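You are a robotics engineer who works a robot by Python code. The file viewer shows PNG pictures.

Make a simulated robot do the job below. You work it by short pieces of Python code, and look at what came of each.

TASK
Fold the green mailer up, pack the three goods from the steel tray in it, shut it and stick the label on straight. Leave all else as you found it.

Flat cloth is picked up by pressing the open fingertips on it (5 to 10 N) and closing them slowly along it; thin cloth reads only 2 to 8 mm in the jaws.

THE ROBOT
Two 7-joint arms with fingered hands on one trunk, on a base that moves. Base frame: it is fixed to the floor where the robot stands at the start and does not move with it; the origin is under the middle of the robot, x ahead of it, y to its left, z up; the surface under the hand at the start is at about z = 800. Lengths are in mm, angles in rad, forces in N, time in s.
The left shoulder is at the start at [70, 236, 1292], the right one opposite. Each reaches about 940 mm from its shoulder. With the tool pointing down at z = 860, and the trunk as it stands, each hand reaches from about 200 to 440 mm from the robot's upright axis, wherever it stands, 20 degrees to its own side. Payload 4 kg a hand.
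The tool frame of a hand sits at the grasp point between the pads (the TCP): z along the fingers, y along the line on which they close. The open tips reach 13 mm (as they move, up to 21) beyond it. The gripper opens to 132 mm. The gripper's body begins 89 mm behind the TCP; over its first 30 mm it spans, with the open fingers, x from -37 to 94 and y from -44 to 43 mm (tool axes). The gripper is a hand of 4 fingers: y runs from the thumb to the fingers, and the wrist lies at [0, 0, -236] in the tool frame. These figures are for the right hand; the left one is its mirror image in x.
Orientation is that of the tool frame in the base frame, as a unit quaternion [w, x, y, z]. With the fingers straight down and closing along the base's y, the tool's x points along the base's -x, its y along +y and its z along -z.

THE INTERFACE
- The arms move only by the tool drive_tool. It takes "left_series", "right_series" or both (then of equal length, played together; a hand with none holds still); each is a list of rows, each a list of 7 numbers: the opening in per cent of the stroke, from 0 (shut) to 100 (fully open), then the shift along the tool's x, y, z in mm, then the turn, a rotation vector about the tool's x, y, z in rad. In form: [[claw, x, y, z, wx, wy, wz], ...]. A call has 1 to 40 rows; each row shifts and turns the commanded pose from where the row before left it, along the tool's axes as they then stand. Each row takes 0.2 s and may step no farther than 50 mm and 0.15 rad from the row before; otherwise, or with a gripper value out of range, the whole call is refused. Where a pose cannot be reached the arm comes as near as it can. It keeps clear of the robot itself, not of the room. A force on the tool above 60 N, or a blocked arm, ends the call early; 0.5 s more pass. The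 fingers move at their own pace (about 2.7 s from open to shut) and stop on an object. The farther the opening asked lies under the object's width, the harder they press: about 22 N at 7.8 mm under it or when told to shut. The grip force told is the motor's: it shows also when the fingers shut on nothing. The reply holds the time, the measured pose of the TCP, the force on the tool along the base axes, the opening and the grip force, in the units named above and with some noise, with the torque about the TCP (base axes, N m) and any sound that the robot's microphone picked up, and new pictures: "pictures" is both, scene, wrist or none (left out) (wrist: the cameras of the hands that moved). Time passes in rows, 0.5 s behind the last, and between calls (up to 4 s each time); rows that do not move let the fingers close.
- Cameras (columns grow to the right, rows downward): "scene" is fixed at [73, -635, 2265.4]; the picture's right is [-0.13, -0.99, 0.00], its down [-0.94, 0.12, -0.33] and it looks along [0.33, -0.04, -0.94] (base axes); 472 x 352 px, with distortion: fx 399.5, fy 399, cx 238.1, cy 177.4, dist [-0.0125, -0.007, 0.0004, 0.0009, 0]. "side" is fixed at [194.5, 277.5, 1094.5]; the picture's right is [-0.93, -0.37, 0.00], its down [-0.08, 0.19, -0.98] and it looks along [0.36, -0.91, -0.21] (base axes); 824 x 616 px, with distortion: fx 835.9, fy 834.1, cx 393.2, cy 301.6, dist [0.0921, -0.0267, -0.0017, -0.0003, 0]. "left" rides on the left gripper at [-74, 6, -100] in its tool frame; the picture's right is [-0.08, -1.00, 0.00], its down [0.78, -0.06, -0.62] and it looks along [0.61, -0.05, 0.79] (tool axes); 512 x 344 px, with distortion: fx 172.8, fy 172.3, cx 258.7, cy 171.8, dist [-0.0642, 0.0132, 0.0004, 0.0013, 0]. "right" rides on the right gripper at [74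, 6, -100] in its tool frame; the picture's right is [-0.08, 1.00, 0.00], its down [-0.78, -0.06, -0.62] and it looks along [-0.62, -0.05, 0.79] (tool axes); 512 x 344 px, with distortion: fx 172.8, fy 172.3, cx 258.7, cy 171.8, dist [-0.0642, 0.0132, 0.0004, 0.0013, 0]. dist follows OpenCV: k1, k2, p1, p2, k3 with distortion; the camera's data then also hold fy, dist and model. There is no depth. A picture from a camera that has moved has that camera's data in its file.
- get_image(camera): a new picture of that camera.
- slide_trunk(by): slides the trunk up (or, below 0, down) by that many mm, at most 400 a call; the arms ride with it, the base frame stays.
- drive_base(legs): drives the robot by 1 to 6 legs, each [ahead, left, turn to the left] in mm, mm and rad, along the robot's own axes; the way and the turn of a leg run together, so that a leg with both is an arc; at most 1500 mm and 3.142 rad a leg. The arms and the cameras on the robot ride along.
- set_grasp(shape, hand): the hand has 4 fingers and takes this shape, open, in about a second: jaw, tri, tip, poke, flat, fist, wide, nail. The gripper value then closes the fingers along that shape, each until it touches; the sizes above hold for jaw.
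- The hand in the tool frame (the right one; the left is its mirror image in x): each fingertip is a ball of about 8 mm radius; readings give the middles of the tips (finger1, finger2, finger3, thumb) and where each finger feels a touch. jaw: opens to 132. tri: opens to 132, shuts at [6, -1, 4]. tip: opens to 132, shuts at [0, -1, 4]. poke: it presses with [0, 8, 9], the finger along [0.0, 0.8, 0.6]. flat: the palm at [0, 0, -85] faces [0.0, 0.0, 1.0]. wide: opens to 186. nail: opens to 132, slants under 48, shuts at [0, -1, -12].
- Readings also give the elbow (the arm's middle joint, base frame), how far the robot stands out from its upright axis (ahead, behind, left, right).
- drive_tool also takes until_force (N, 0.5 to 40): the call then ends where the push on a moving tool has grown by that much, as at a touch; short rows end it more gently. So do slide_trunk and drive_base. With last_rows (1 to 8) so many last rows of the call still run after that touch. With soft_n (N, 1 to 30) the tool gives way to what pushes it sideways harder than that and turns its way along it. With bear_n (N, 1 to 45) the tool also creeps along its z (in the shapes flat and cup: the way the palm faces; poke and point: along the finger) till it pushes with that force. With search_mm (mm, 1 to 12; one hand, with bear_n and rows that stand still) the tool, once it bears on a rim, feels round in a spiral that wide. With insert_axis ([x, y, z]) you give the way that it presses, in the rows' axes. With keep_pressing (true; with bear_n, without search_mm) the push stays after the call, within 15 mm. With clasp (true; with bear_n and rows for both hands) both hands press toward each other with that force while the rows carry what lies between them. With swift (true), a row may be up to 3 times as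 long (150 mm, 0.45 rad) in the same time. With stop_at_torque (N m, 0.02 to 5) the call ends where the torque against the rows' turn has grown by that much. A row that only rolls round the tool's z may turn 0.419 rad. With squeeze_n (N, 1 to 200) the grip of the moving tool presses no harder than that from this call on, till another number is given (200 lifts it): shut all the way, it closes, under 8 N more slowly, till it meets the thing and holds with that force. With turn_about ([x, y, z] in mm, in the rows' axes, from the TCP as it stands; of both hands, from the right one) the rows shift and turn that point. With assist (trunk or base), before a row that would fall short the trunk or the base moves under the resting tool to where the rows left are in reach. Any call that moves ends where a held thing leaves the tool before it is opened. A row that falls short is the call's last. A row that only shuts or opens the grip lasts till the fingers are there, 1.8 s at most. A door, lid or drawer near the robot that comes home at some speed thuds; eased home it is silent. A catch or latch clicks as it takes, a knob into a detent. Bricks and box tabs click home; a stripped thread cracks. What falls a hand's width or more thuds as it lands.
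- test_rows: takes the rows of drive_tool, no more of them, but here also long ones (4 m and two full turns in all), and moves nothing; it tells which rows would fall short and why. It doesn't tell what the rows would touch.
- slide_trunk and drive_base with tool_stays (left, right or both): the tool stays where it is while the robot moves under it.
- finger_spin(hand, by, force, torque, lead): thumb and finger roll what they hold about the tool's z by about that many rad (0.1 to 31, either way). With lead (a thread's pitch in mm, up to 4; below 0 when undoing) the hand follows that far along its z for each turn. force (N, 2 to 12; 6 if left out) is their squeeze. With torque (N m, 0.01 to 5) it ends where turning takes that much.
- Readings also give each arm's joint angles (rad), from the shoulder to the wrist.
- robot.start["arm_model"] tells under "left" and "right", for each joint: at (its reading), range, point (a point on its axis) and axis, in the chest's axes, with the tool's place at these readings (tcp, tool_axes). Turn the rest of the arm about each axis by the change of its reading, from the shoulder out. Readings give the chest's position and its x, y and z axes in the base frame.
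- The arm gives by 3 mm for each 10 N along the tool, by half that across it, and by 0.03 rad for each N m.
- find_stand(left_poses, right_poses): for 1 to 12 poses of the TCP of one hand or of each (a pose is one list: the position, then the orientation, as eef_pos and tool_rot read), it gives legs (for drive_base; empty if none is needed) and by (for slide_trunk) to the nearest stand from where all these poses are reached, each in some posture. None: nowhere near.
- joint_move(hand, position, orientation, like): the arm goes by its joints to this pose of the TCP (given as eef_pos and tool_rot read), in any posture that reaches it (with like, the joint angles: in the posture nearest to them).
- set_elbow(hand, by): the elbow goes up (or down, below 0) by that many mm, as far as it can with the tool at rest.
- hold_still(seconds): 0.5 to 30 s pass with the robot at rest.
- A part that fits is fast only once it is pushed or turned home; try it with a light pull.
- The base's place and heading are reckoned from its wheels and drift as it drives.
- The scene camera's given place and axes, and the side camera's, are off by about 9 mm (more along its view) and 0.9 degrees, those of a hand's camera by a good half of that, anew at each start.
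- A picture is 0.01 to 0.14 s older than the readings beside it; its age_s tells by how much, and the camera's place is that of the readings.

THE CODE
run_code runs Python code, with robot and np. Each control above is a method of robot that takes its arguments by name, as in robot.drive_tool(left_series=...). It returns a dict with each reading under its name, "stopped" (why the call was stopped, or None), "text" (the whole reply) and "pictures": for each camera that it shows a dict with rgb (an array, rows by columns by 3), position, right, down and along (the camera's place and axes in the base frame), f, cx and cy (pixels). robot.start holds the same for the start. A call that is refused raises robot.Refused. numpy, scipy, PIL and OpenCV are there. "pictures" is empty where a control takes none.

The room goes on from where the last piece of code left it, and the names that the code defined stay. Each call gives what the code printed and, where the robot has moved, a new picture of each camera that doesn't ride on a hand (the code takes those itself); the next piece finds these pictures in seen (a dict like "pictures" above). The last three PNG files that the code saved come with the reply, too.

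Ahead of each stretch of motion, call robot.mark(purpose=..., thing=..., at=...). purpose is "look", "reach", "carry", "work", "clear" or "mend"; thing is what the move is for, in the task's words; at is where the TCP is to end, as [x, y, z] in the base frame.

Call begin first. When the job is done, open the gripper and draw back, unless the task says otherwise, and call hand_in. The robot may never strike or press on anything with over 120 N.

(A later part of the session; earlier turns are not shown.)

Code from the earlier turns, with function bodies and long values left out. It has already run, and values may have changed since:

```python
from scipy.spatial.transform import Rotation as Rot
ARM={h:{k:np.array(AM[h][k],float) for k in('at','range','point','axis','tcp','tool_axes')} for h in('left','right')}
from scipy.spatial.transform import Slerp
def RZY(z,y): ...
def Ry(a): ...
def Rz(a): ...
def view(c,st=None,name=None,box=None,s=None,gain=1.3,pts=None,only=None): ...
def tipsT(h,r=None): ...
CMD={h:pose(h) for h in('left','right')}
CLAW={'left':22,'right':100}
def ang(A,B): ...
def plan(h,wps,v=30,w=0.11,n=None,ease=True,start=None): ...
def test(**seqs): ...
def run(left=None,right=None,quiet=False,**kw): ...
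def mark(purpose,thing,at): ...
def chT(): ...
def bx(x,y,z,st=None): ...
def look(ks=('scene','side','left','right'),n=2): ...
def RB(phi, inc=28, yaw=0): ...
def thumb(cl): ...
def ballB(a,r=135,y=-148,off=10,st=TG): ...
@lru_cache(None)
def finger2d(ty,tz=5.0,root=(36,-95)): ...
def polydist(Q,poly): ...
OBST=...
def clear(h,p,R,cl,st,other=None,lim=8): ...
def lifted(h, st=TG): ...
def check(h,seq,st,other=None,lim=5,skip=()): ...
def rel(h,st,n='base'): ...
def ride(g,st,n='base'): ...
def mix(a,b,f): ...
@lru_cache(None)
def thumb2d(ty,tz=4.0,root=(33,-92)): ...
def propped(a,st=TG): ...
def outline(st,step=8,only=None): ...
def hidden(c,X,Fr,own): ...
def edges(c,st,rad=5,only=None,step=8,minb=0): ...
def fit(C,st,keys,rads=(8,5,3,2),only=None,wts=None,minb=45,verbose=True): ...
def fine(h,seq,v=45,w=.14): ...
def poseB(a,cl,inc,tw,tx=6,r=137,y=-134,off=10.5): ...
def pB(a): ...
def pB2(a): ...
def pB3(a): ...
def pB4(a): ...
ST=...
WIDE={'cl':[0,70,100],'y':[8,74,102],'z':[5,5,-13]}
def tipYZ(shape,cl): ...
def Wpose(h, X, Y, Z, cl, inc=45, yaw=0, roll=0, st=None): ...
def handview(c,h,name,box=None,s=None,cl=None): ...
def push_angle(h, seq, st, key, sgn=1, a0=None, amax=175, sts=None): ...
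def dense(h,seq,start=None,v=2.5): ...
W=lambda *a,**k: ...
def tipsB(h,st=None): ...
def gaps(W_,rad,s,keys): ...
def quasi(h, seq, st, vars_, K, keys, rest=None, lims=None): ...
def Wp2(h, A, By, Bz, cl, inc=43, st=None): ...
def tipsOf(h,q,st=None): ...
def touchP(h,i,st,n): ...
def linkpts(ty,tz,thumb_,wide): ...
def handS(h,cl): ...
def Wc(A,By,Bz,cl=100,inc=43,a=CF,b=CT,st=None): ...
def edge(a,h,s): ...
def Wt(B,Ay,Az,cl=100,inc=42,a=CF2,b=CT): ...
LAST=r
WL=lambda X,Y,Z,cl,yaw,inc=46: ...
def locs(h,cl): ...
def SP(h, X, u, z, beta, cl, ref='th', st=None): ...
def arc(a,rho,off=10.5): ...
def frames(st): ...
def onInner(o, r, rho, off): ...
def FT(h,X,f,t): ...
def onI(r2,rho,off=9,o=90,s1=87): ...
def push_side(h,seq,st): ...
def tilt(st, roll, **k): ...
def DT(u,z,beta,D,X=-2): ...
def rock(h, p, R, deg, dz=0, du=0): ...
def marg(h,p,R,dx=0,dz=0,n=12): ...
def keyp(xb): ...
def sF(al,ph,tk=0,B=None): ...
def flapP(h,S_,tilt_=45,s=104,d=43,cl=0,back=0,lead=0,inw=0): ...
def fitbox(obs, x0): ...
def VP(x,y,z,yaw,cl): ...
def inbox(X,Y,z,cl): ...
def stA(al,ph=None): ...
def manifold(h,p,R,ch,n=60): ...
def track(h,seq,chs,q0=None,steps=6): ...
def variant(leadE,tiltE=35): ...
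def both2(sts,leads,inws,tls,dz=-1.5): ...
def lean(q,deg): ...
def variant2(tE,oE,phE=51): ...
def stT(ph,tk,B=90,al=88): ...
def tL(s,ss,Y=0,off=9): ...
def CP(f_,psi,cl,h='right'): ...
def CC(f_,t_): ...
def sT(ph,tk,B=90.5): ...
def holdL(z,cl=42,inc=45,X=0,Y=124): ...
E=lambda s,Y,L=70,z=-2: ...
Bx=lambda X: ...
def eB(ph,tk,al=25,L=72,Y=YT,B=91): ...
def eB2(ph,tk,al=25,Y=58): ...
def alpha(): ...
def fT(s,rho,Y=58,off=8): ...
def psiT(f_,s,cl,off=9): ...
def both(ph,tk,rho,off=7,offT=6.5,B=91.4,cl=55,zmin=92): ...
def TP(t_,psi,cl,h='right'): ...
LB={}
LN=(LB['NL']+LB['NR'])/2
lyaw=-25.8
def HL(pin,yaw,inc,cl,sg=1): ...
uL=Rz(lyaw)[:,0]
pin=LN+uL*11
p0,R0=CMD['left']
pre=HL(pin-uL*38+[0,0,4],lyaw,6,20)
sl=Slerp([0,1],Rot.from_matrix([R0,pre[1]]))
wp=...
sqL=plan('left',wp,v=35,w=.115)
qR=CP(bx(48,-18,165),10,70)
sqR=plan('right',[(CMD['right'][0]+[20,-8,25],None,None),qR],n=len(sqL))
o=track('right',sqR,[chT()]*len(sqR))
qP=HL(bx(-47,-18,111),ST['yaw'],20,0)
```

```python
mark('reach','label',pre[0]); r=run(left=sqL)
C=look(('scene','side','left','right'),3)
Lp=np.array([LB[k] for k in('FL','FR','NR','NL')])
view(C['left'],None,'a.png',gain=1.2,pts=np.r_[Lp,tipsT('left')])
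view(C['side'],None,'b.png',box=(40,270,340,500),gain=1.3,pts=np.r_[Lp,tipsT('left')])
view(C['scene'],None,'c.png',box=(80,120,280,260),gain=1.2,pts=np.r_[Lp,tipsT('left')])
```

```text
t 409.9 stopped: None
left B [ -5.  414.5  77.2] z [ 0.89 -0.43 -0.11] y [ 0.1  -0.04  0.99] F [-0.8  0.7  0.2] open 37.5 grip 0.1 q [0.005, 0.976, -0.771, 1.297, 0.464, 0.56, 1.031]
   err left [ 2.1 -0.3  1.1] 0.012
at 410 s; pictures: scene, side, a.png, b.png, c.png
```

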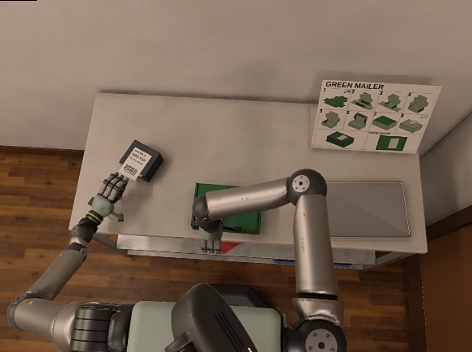

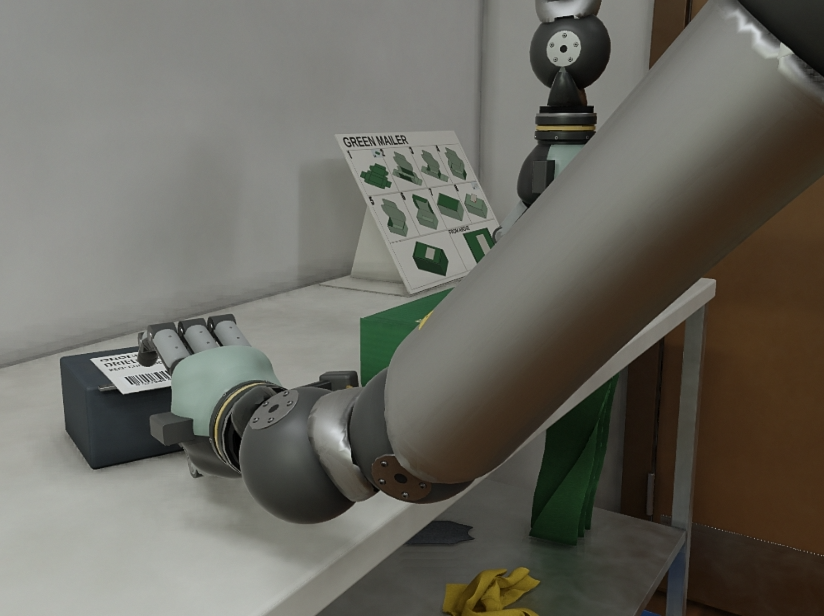

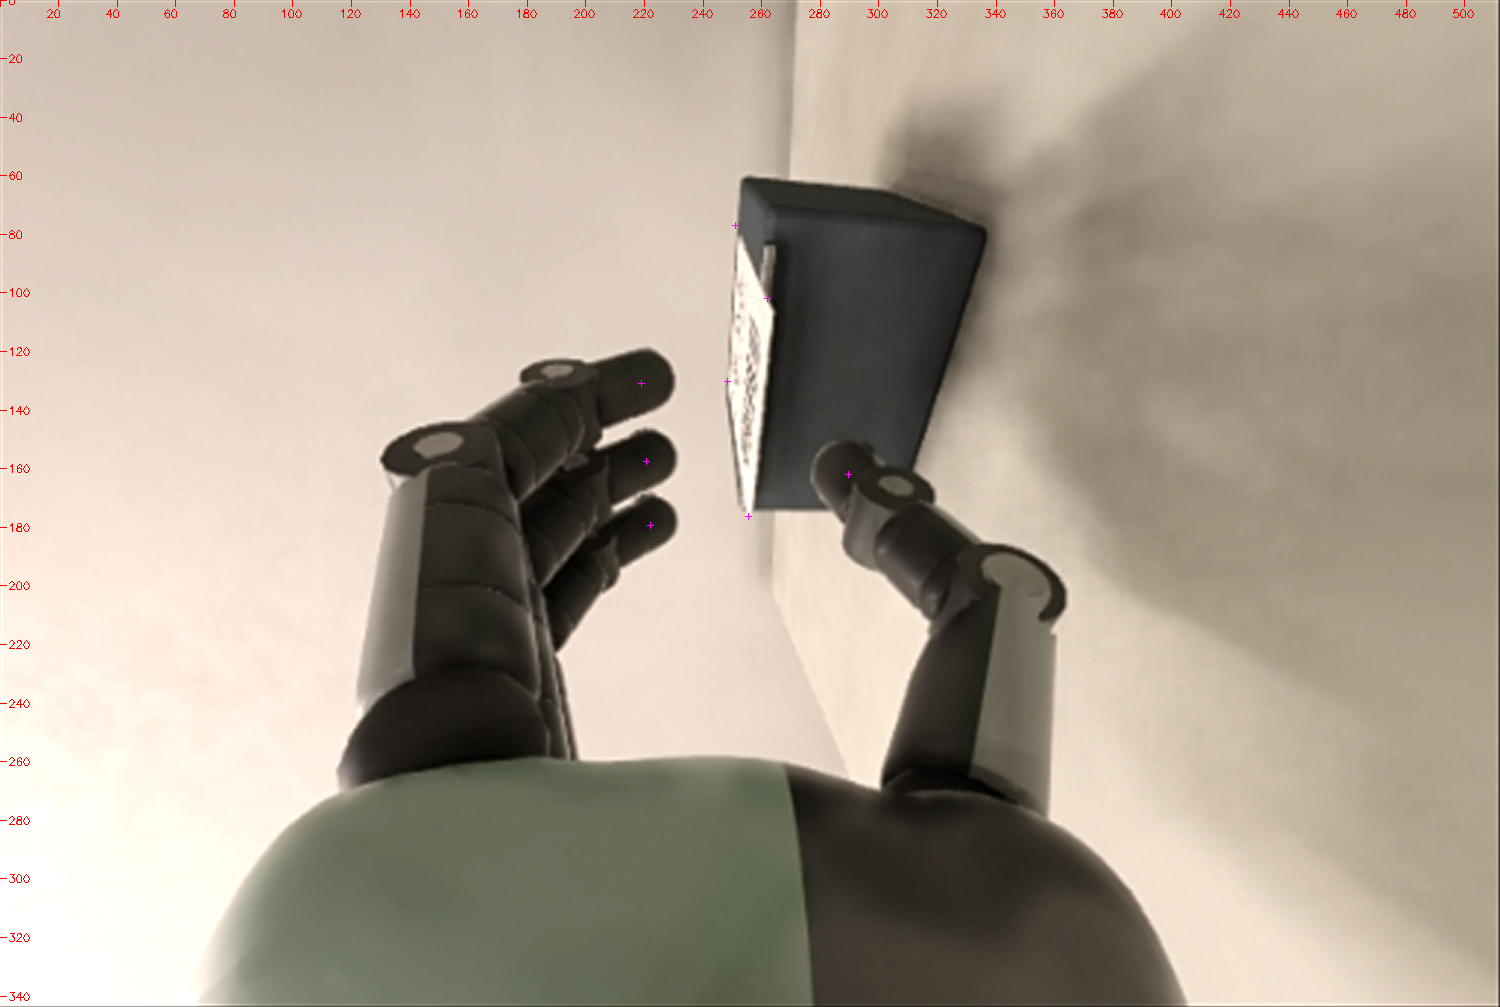

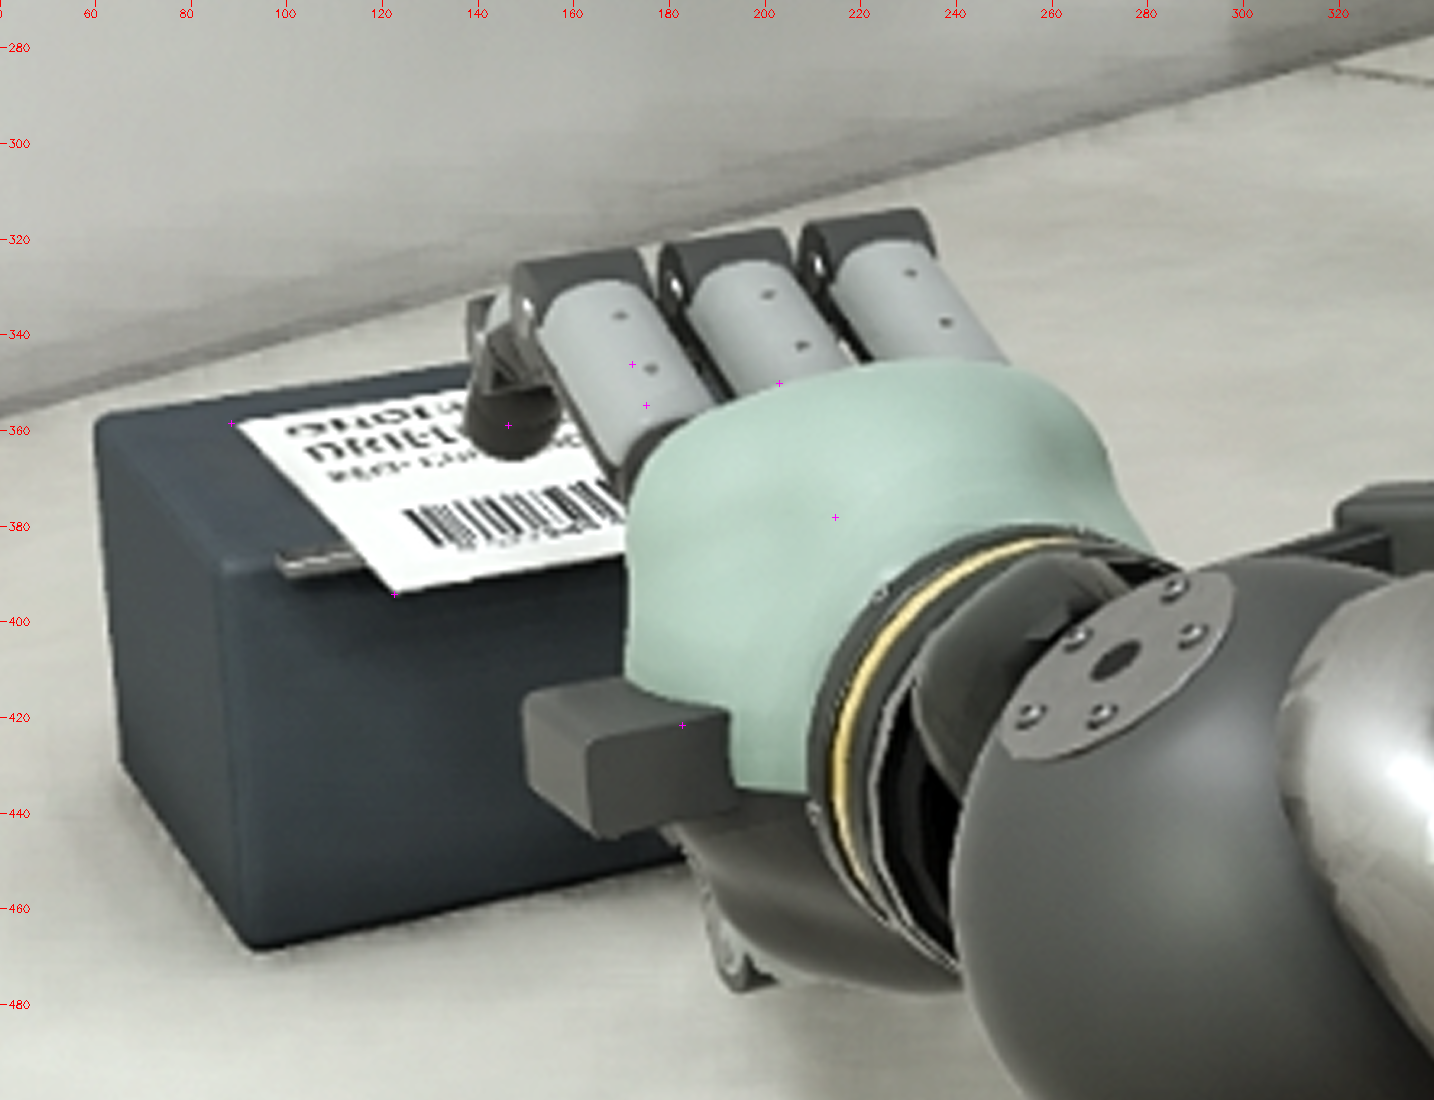

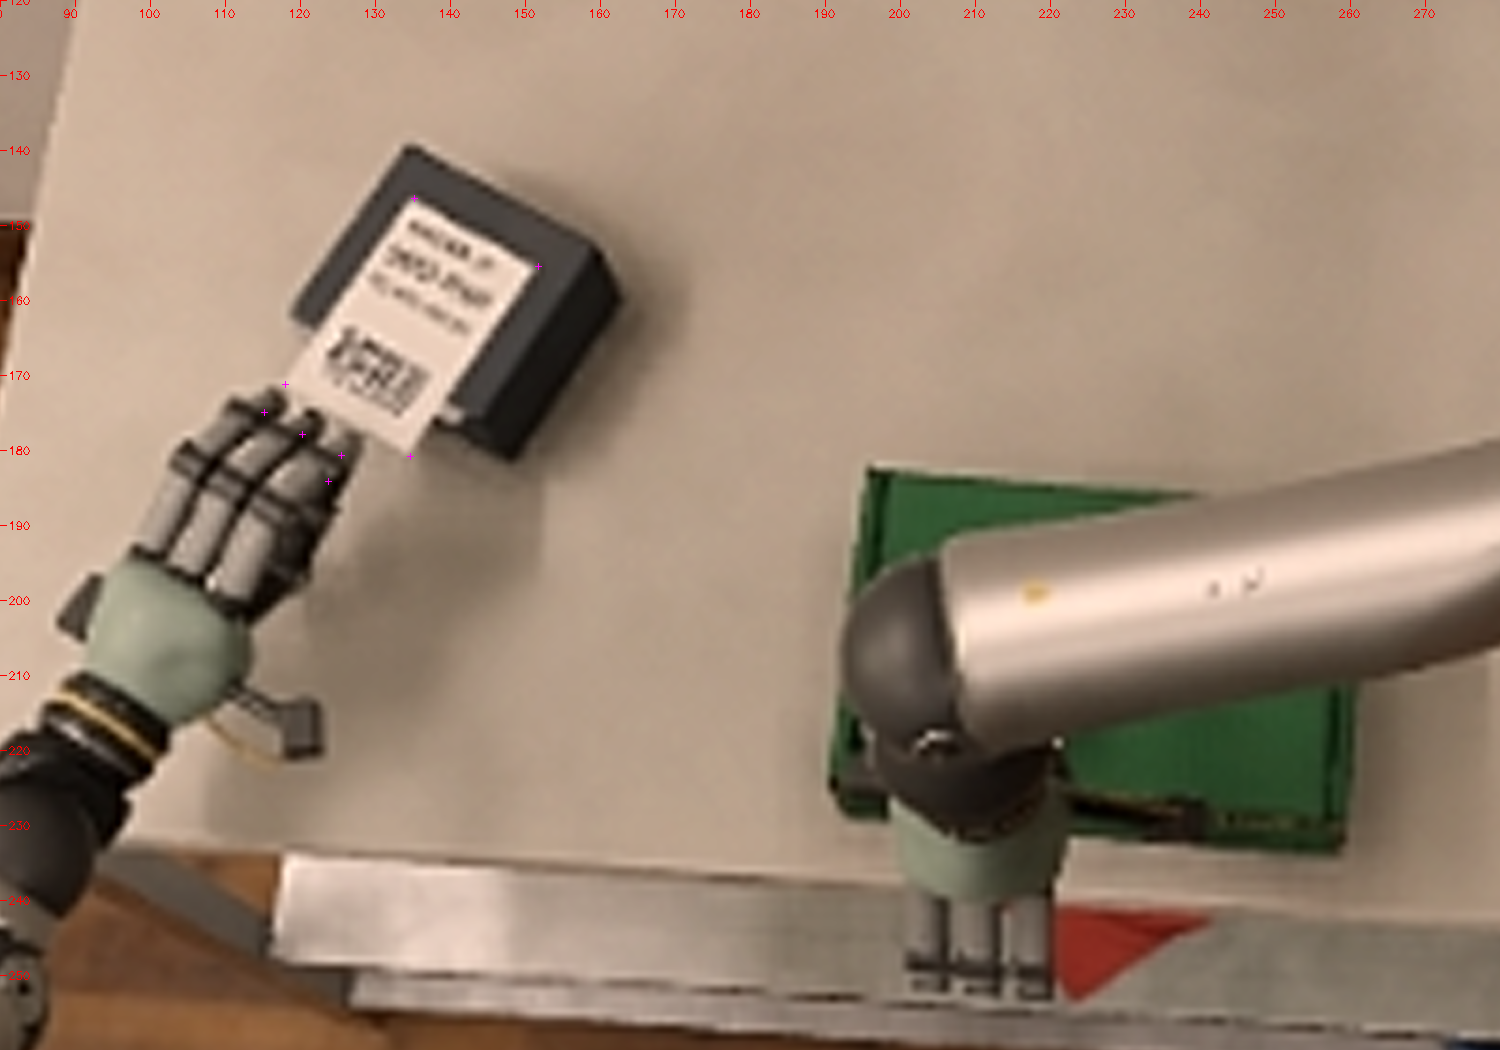

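```python
pin=LN+uL*11; pin[2]=69.8
g=HL(pin,lyaw,4,8)
sq=plan('left',[g],v=9,w=.05)
mark('reach','label',g[0]); r=run(left=sq,until_force=4)
if not r['stopped']:
    r=run(left=[(g[0],g[1],0)]*3,squeeze_n=20)
print(LAST['left_fingertips'],((tipsT('left')-LN)@Rz(lyaw)).round(1))
C=look(('scene','side','left'),3)
view(C['left'],None,'a.png',box=(160,40,380,240),gain=1.2,pts=np.r_[Lp,tipsT('left')])
view(C['side'],None,'b.png',box=(40,290,280,480),gain=1.3,pts=np.r_[Lp])
```

```text
t 412.1 stopped: None
left B [ 28.8 397.8  71.7] z [ 0.9  -0.43 -0.08] y [ 0.07 -0.03  1.  ] F [ 0.2 -0.1  0.4] open 15.0 grip 0.1 q [0.101, 0.883, -0.785, 1.199, 0.415, 0.581, 0.995]
   err left [ 1.6 -0.5  1.1] 0.013
t 413.6 stopped: None
left B [ 29.3 398.3  71.5] z [ 0.9  -0.43 -0.08] y [ 0.07 -0.02  1.  ] F [ 0.3 -0.2  0.5] open 0.0 grip 19.7 q [0.103, 0.881, -0.785, 1.197, 0.417, 0.581, 0.995]
  > left_touch: [[-22.5, 0.0, 5.4], [0.4, 0.5, 4.8], [22.6, 0.8, 4.7], [0.6, -0.9, 2.3]]
   err left [2.1 0.  0.9] 0.012
[[-22.8, 5.6, 4.7], [-0.1, 5.8, 5.2], [23.2, 7.8, 4.9], [0.0, -8.0, 2.9]] [[ 13.7 -21.8   5.8]
 [ 14.1   0.9   5.7]
 [ 13.8  24.3   7.5]
 [ 10.7   0.9  -7.9]]
at 414 s; pictures: scene, side, a.png, b.png
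```

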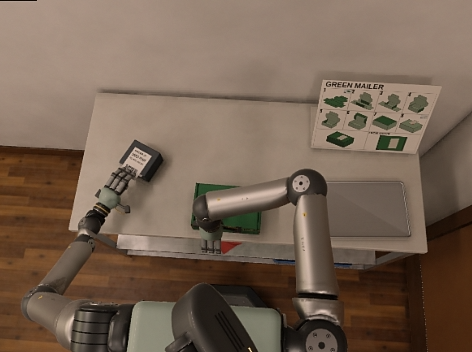

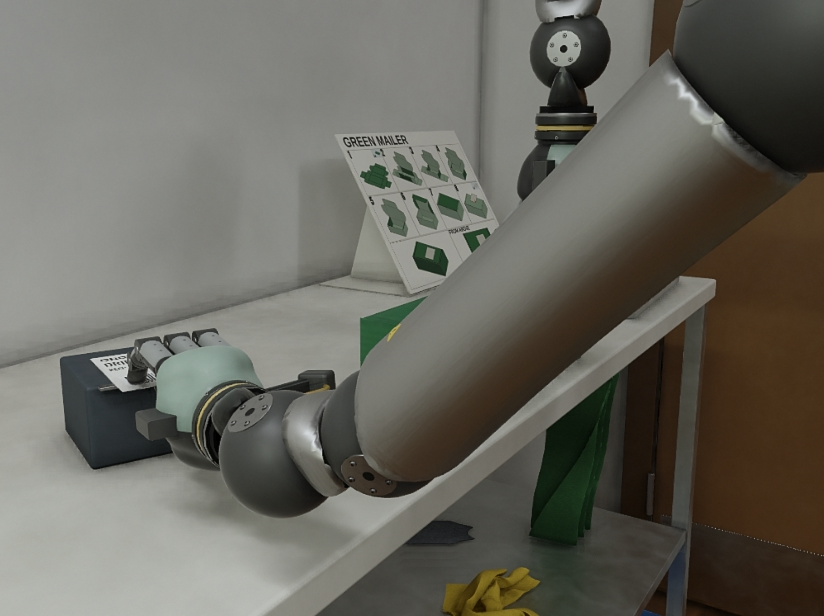

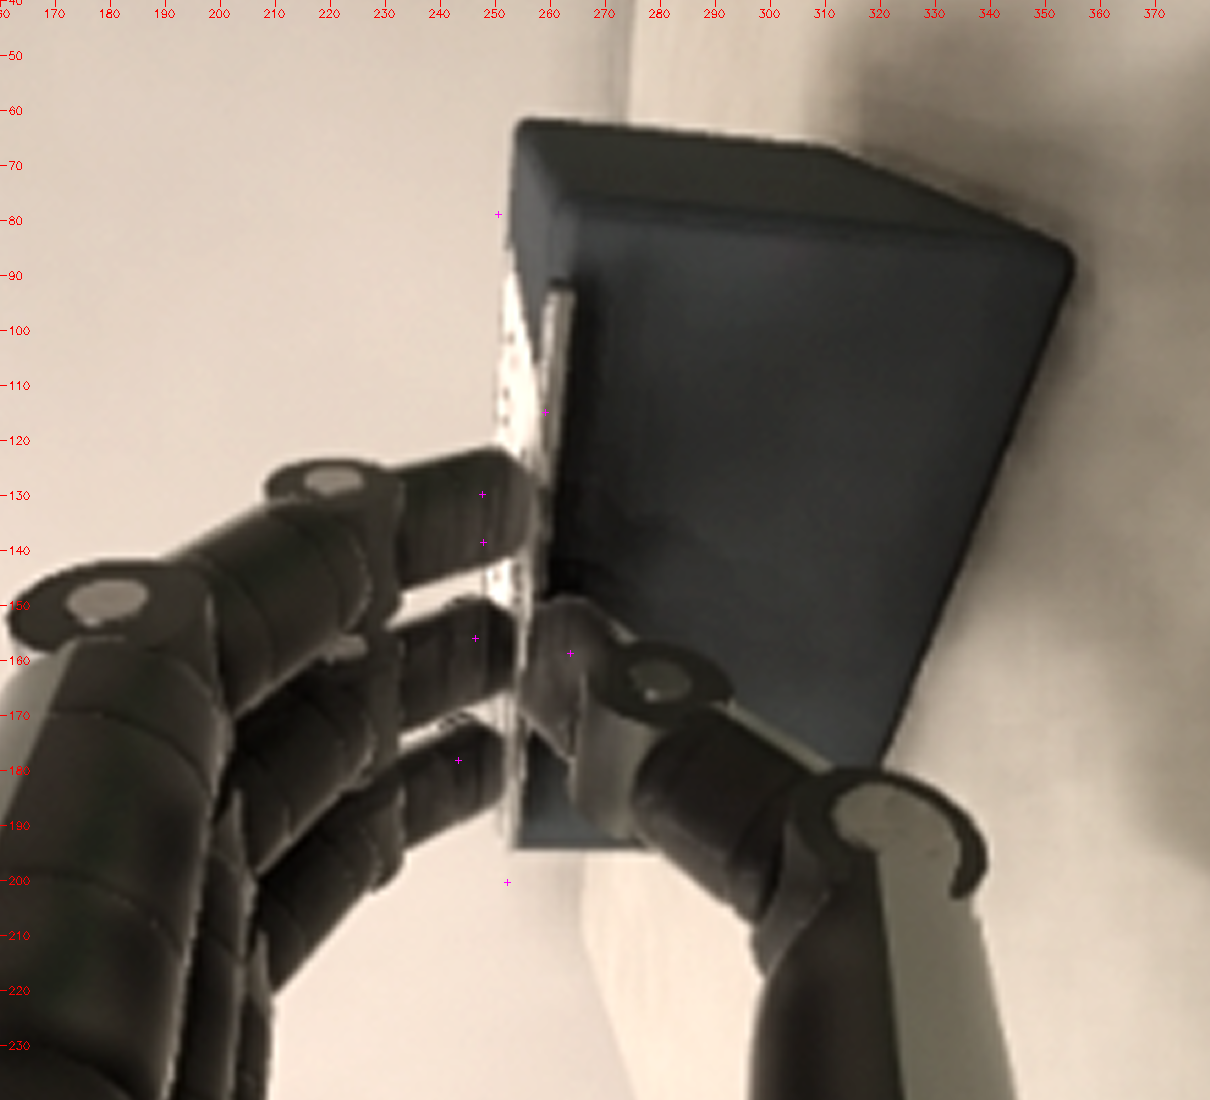

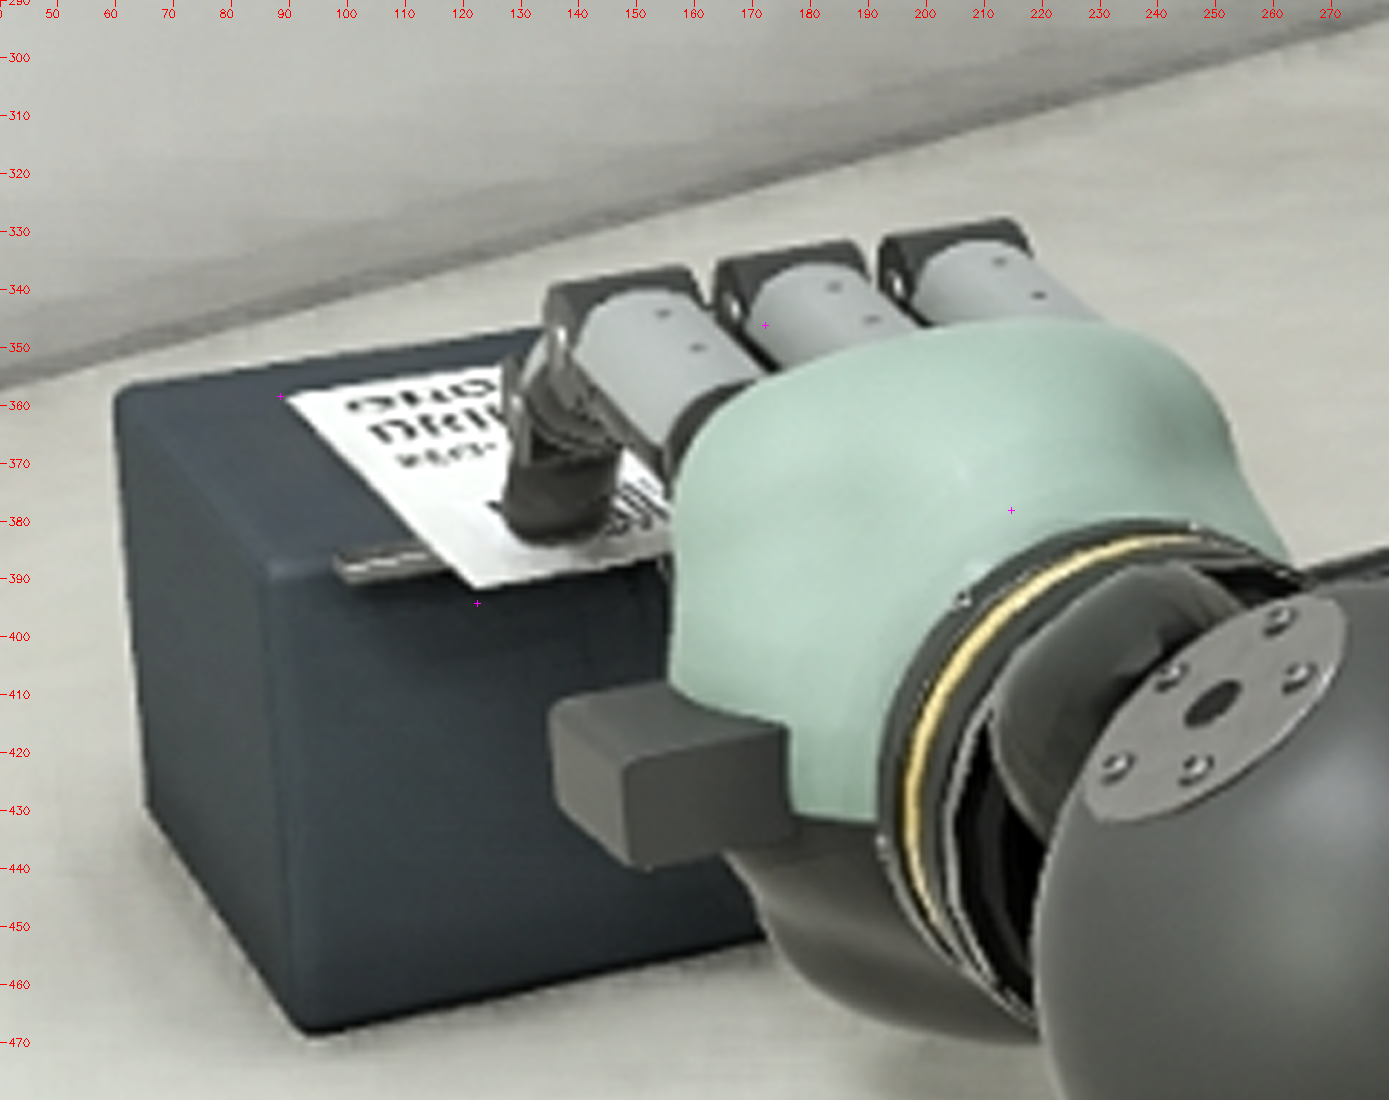

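```python
sq=plan('left',[HL(pin+[0,0,12]+uL*.7,lyaw,4,0),HL(pin+[0,0,26]+uL*3,lyaw,5,0)],v=5)
mark('carry','label',sq[-1][0]); r=run(left=sq,until_force=4)
print(LAST['left_fingertips'])
C=look(('scene','side','left'),3)
view(C['left'],None,'a.png',box=(160,40,420,240),gain=1.2,pts=np.r_[Lp])
view(C['side'],None,'b.png',box=(40,270,280,480),gain=1.3,pts=np.r_[Lp])
view(C['scene'],None,'c.png',box=(95,130,175,205),gain=1.2,pts=np.r_[Lp])
```

```text
t 414.9 stopped: stopped in row 4 (left hand): the force on the tool changed by as much as was asked; the commanded pose now lies on the row's line, as far along as the tool got
left B [ 28.5 398.1  78.3] z [ 0.9  -0.43 -0.07] y [ 0.07 -0.02  1.  ] F [-1.4  0.4  4.6] open 0.0 grip 20.0 q [0.096, 0.895, -0.778, 1.222, 0.415, 0.571, 0.997]
  > left_touch: [[-21.3, -1.1, 4.1], [0.4, 2.2, 5.0], [21.7, -0.2, 5.2], [0.1, 1.0, 1.6]]
  > stopped in row 4 (left hand): the force on the tool changed by as much as was asked; the commanded pose now lies on the row's line, as far along as the tool got
   err left [ -1.4   1.1 -18.4] 0.018
[[-22.3, 4.7, 3.9], [0.5, 7.7, 5.5], [22.9, 4.5, 3.8], [-0.2, -4.6, 2.3]]
at 415 s; pictures: scene, side, a.png, b.png, c.png
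```

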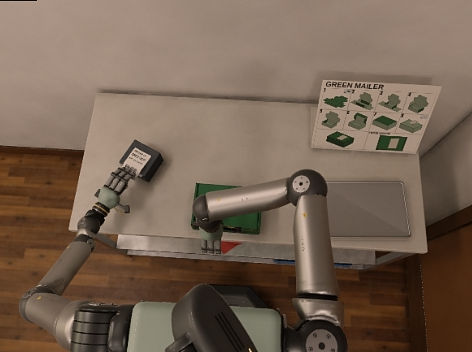

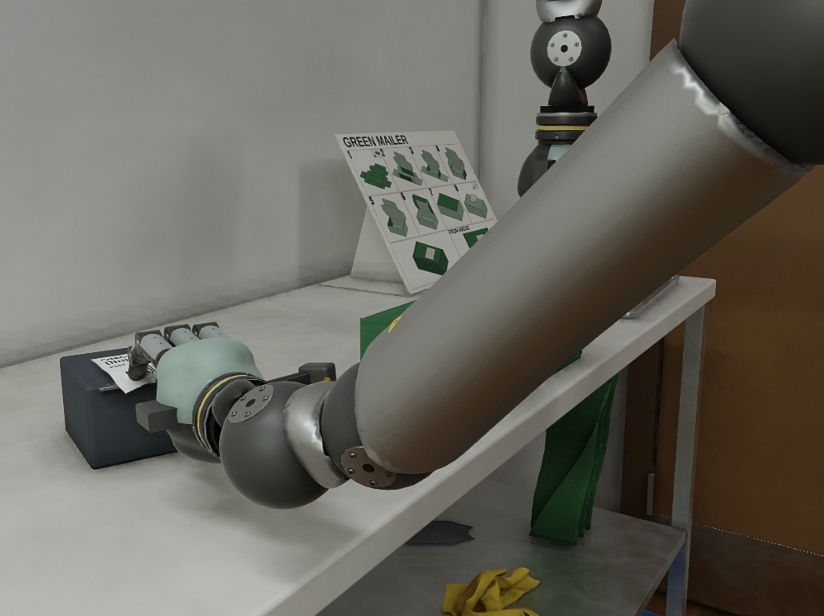

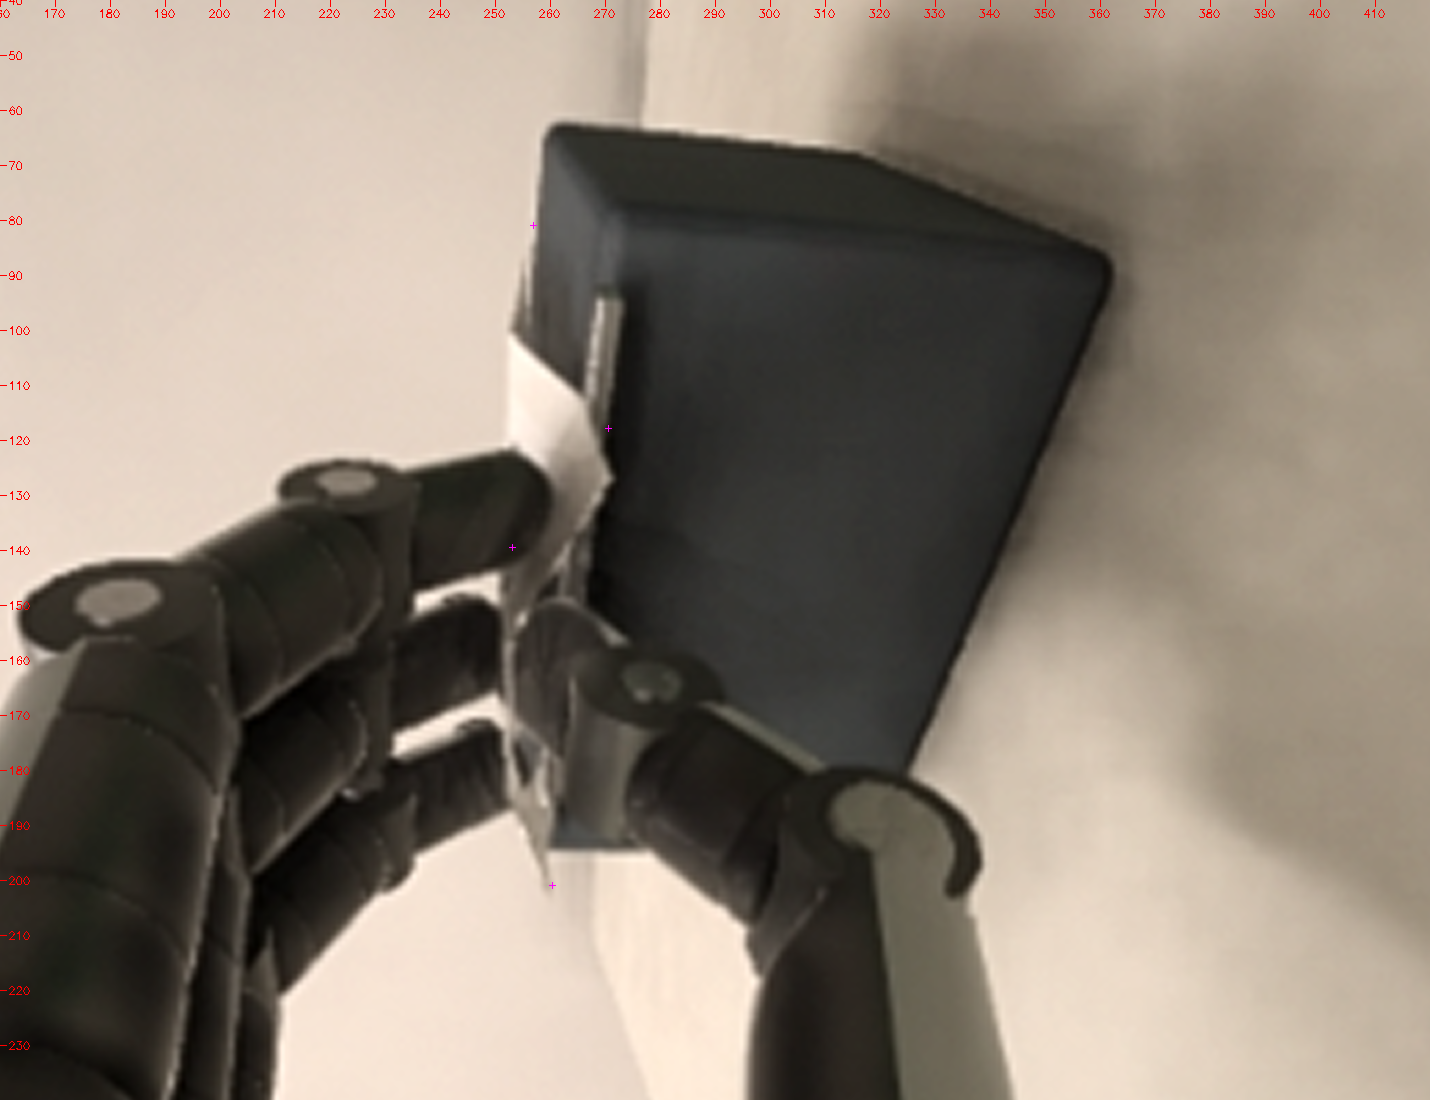

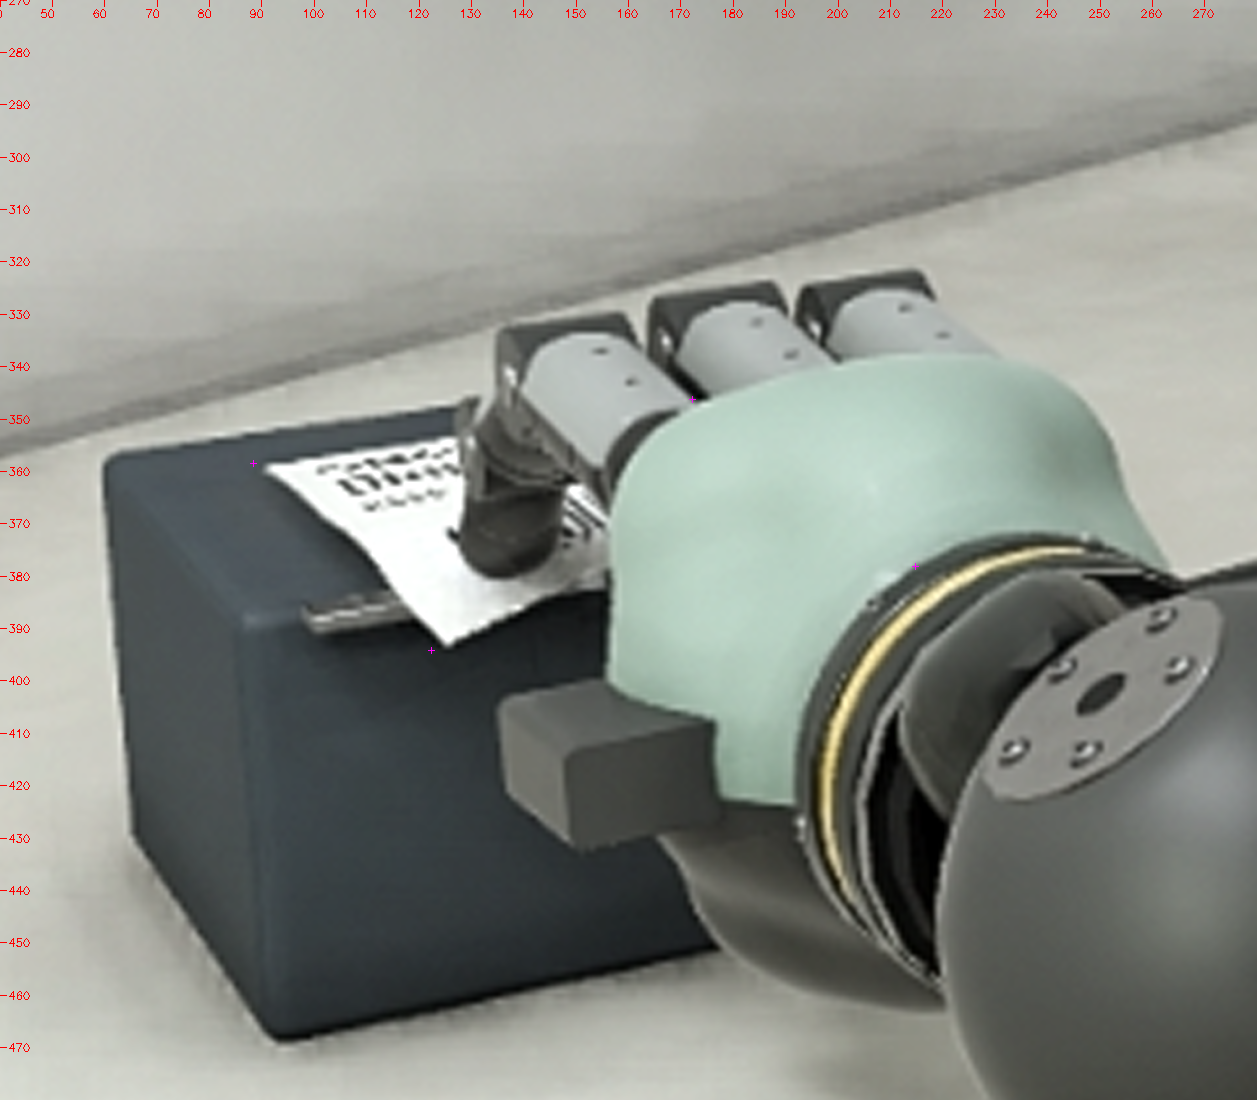

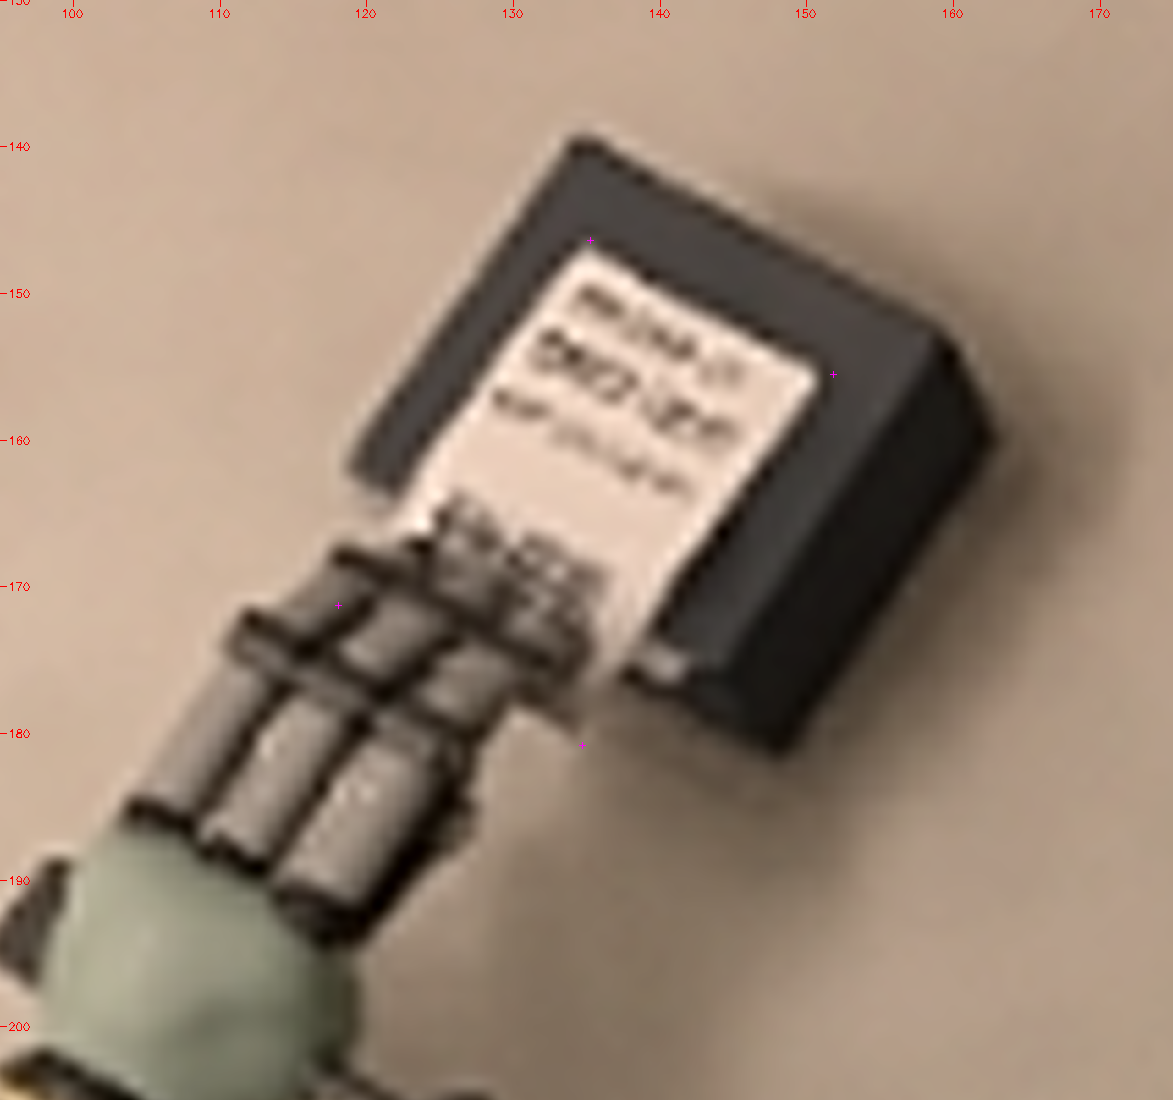

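```python
sq=plan('left',[HL(pin+[0,0,22]+uL*1,lyaw,4,0),HL(pin+[0,0,50]-uL*4,lyaw,4,0)],v=6)
mark('carry','label',sq[-1][0]); r=run(left=sq,squeeze_n=9)
print(LAST['left_fingertips'])
C=look(('scene','side','left'),3)
view(C['left'],None,'a.png',box=(160,40,420,240),gain=1.2,pts=np.r_[Lp])
view(C['side'],None,'b.png',box=(40,230,300,440),gain=1.3,pts=np.r_[Lp])
view(C['scene'],None,'c.png',box=(95,130,175,205),gain=1.2,pts=np.r_[Lp])
```

```text
t 417.0 stopped: None
left B [ 23.4 400.1 117.6] z [ 0.9  -0.44 -0.07] y [ 0.06 -0.03  1.  ] F [-0.3  0.   0.3] open 0.0 grip 9.0 q [0.044, 1.002, -0.745, 1.381, 0.424, 0.497, 1.018]
  > left_touch: [-, [0.2, 1.7, 4.5], -, [0.6, 2.0, 3.9]]
   err left [-0.1  0.1 -3. ] 0.003
[[-23.8, 1.9, 4.4], [0.5, 7.7, 5.5], [23.1, 2.1, 2.8], [-0.2, -4.6, 2.3]]
at 417 s; pictures: scene, side, a.png, b.png, c.png
```

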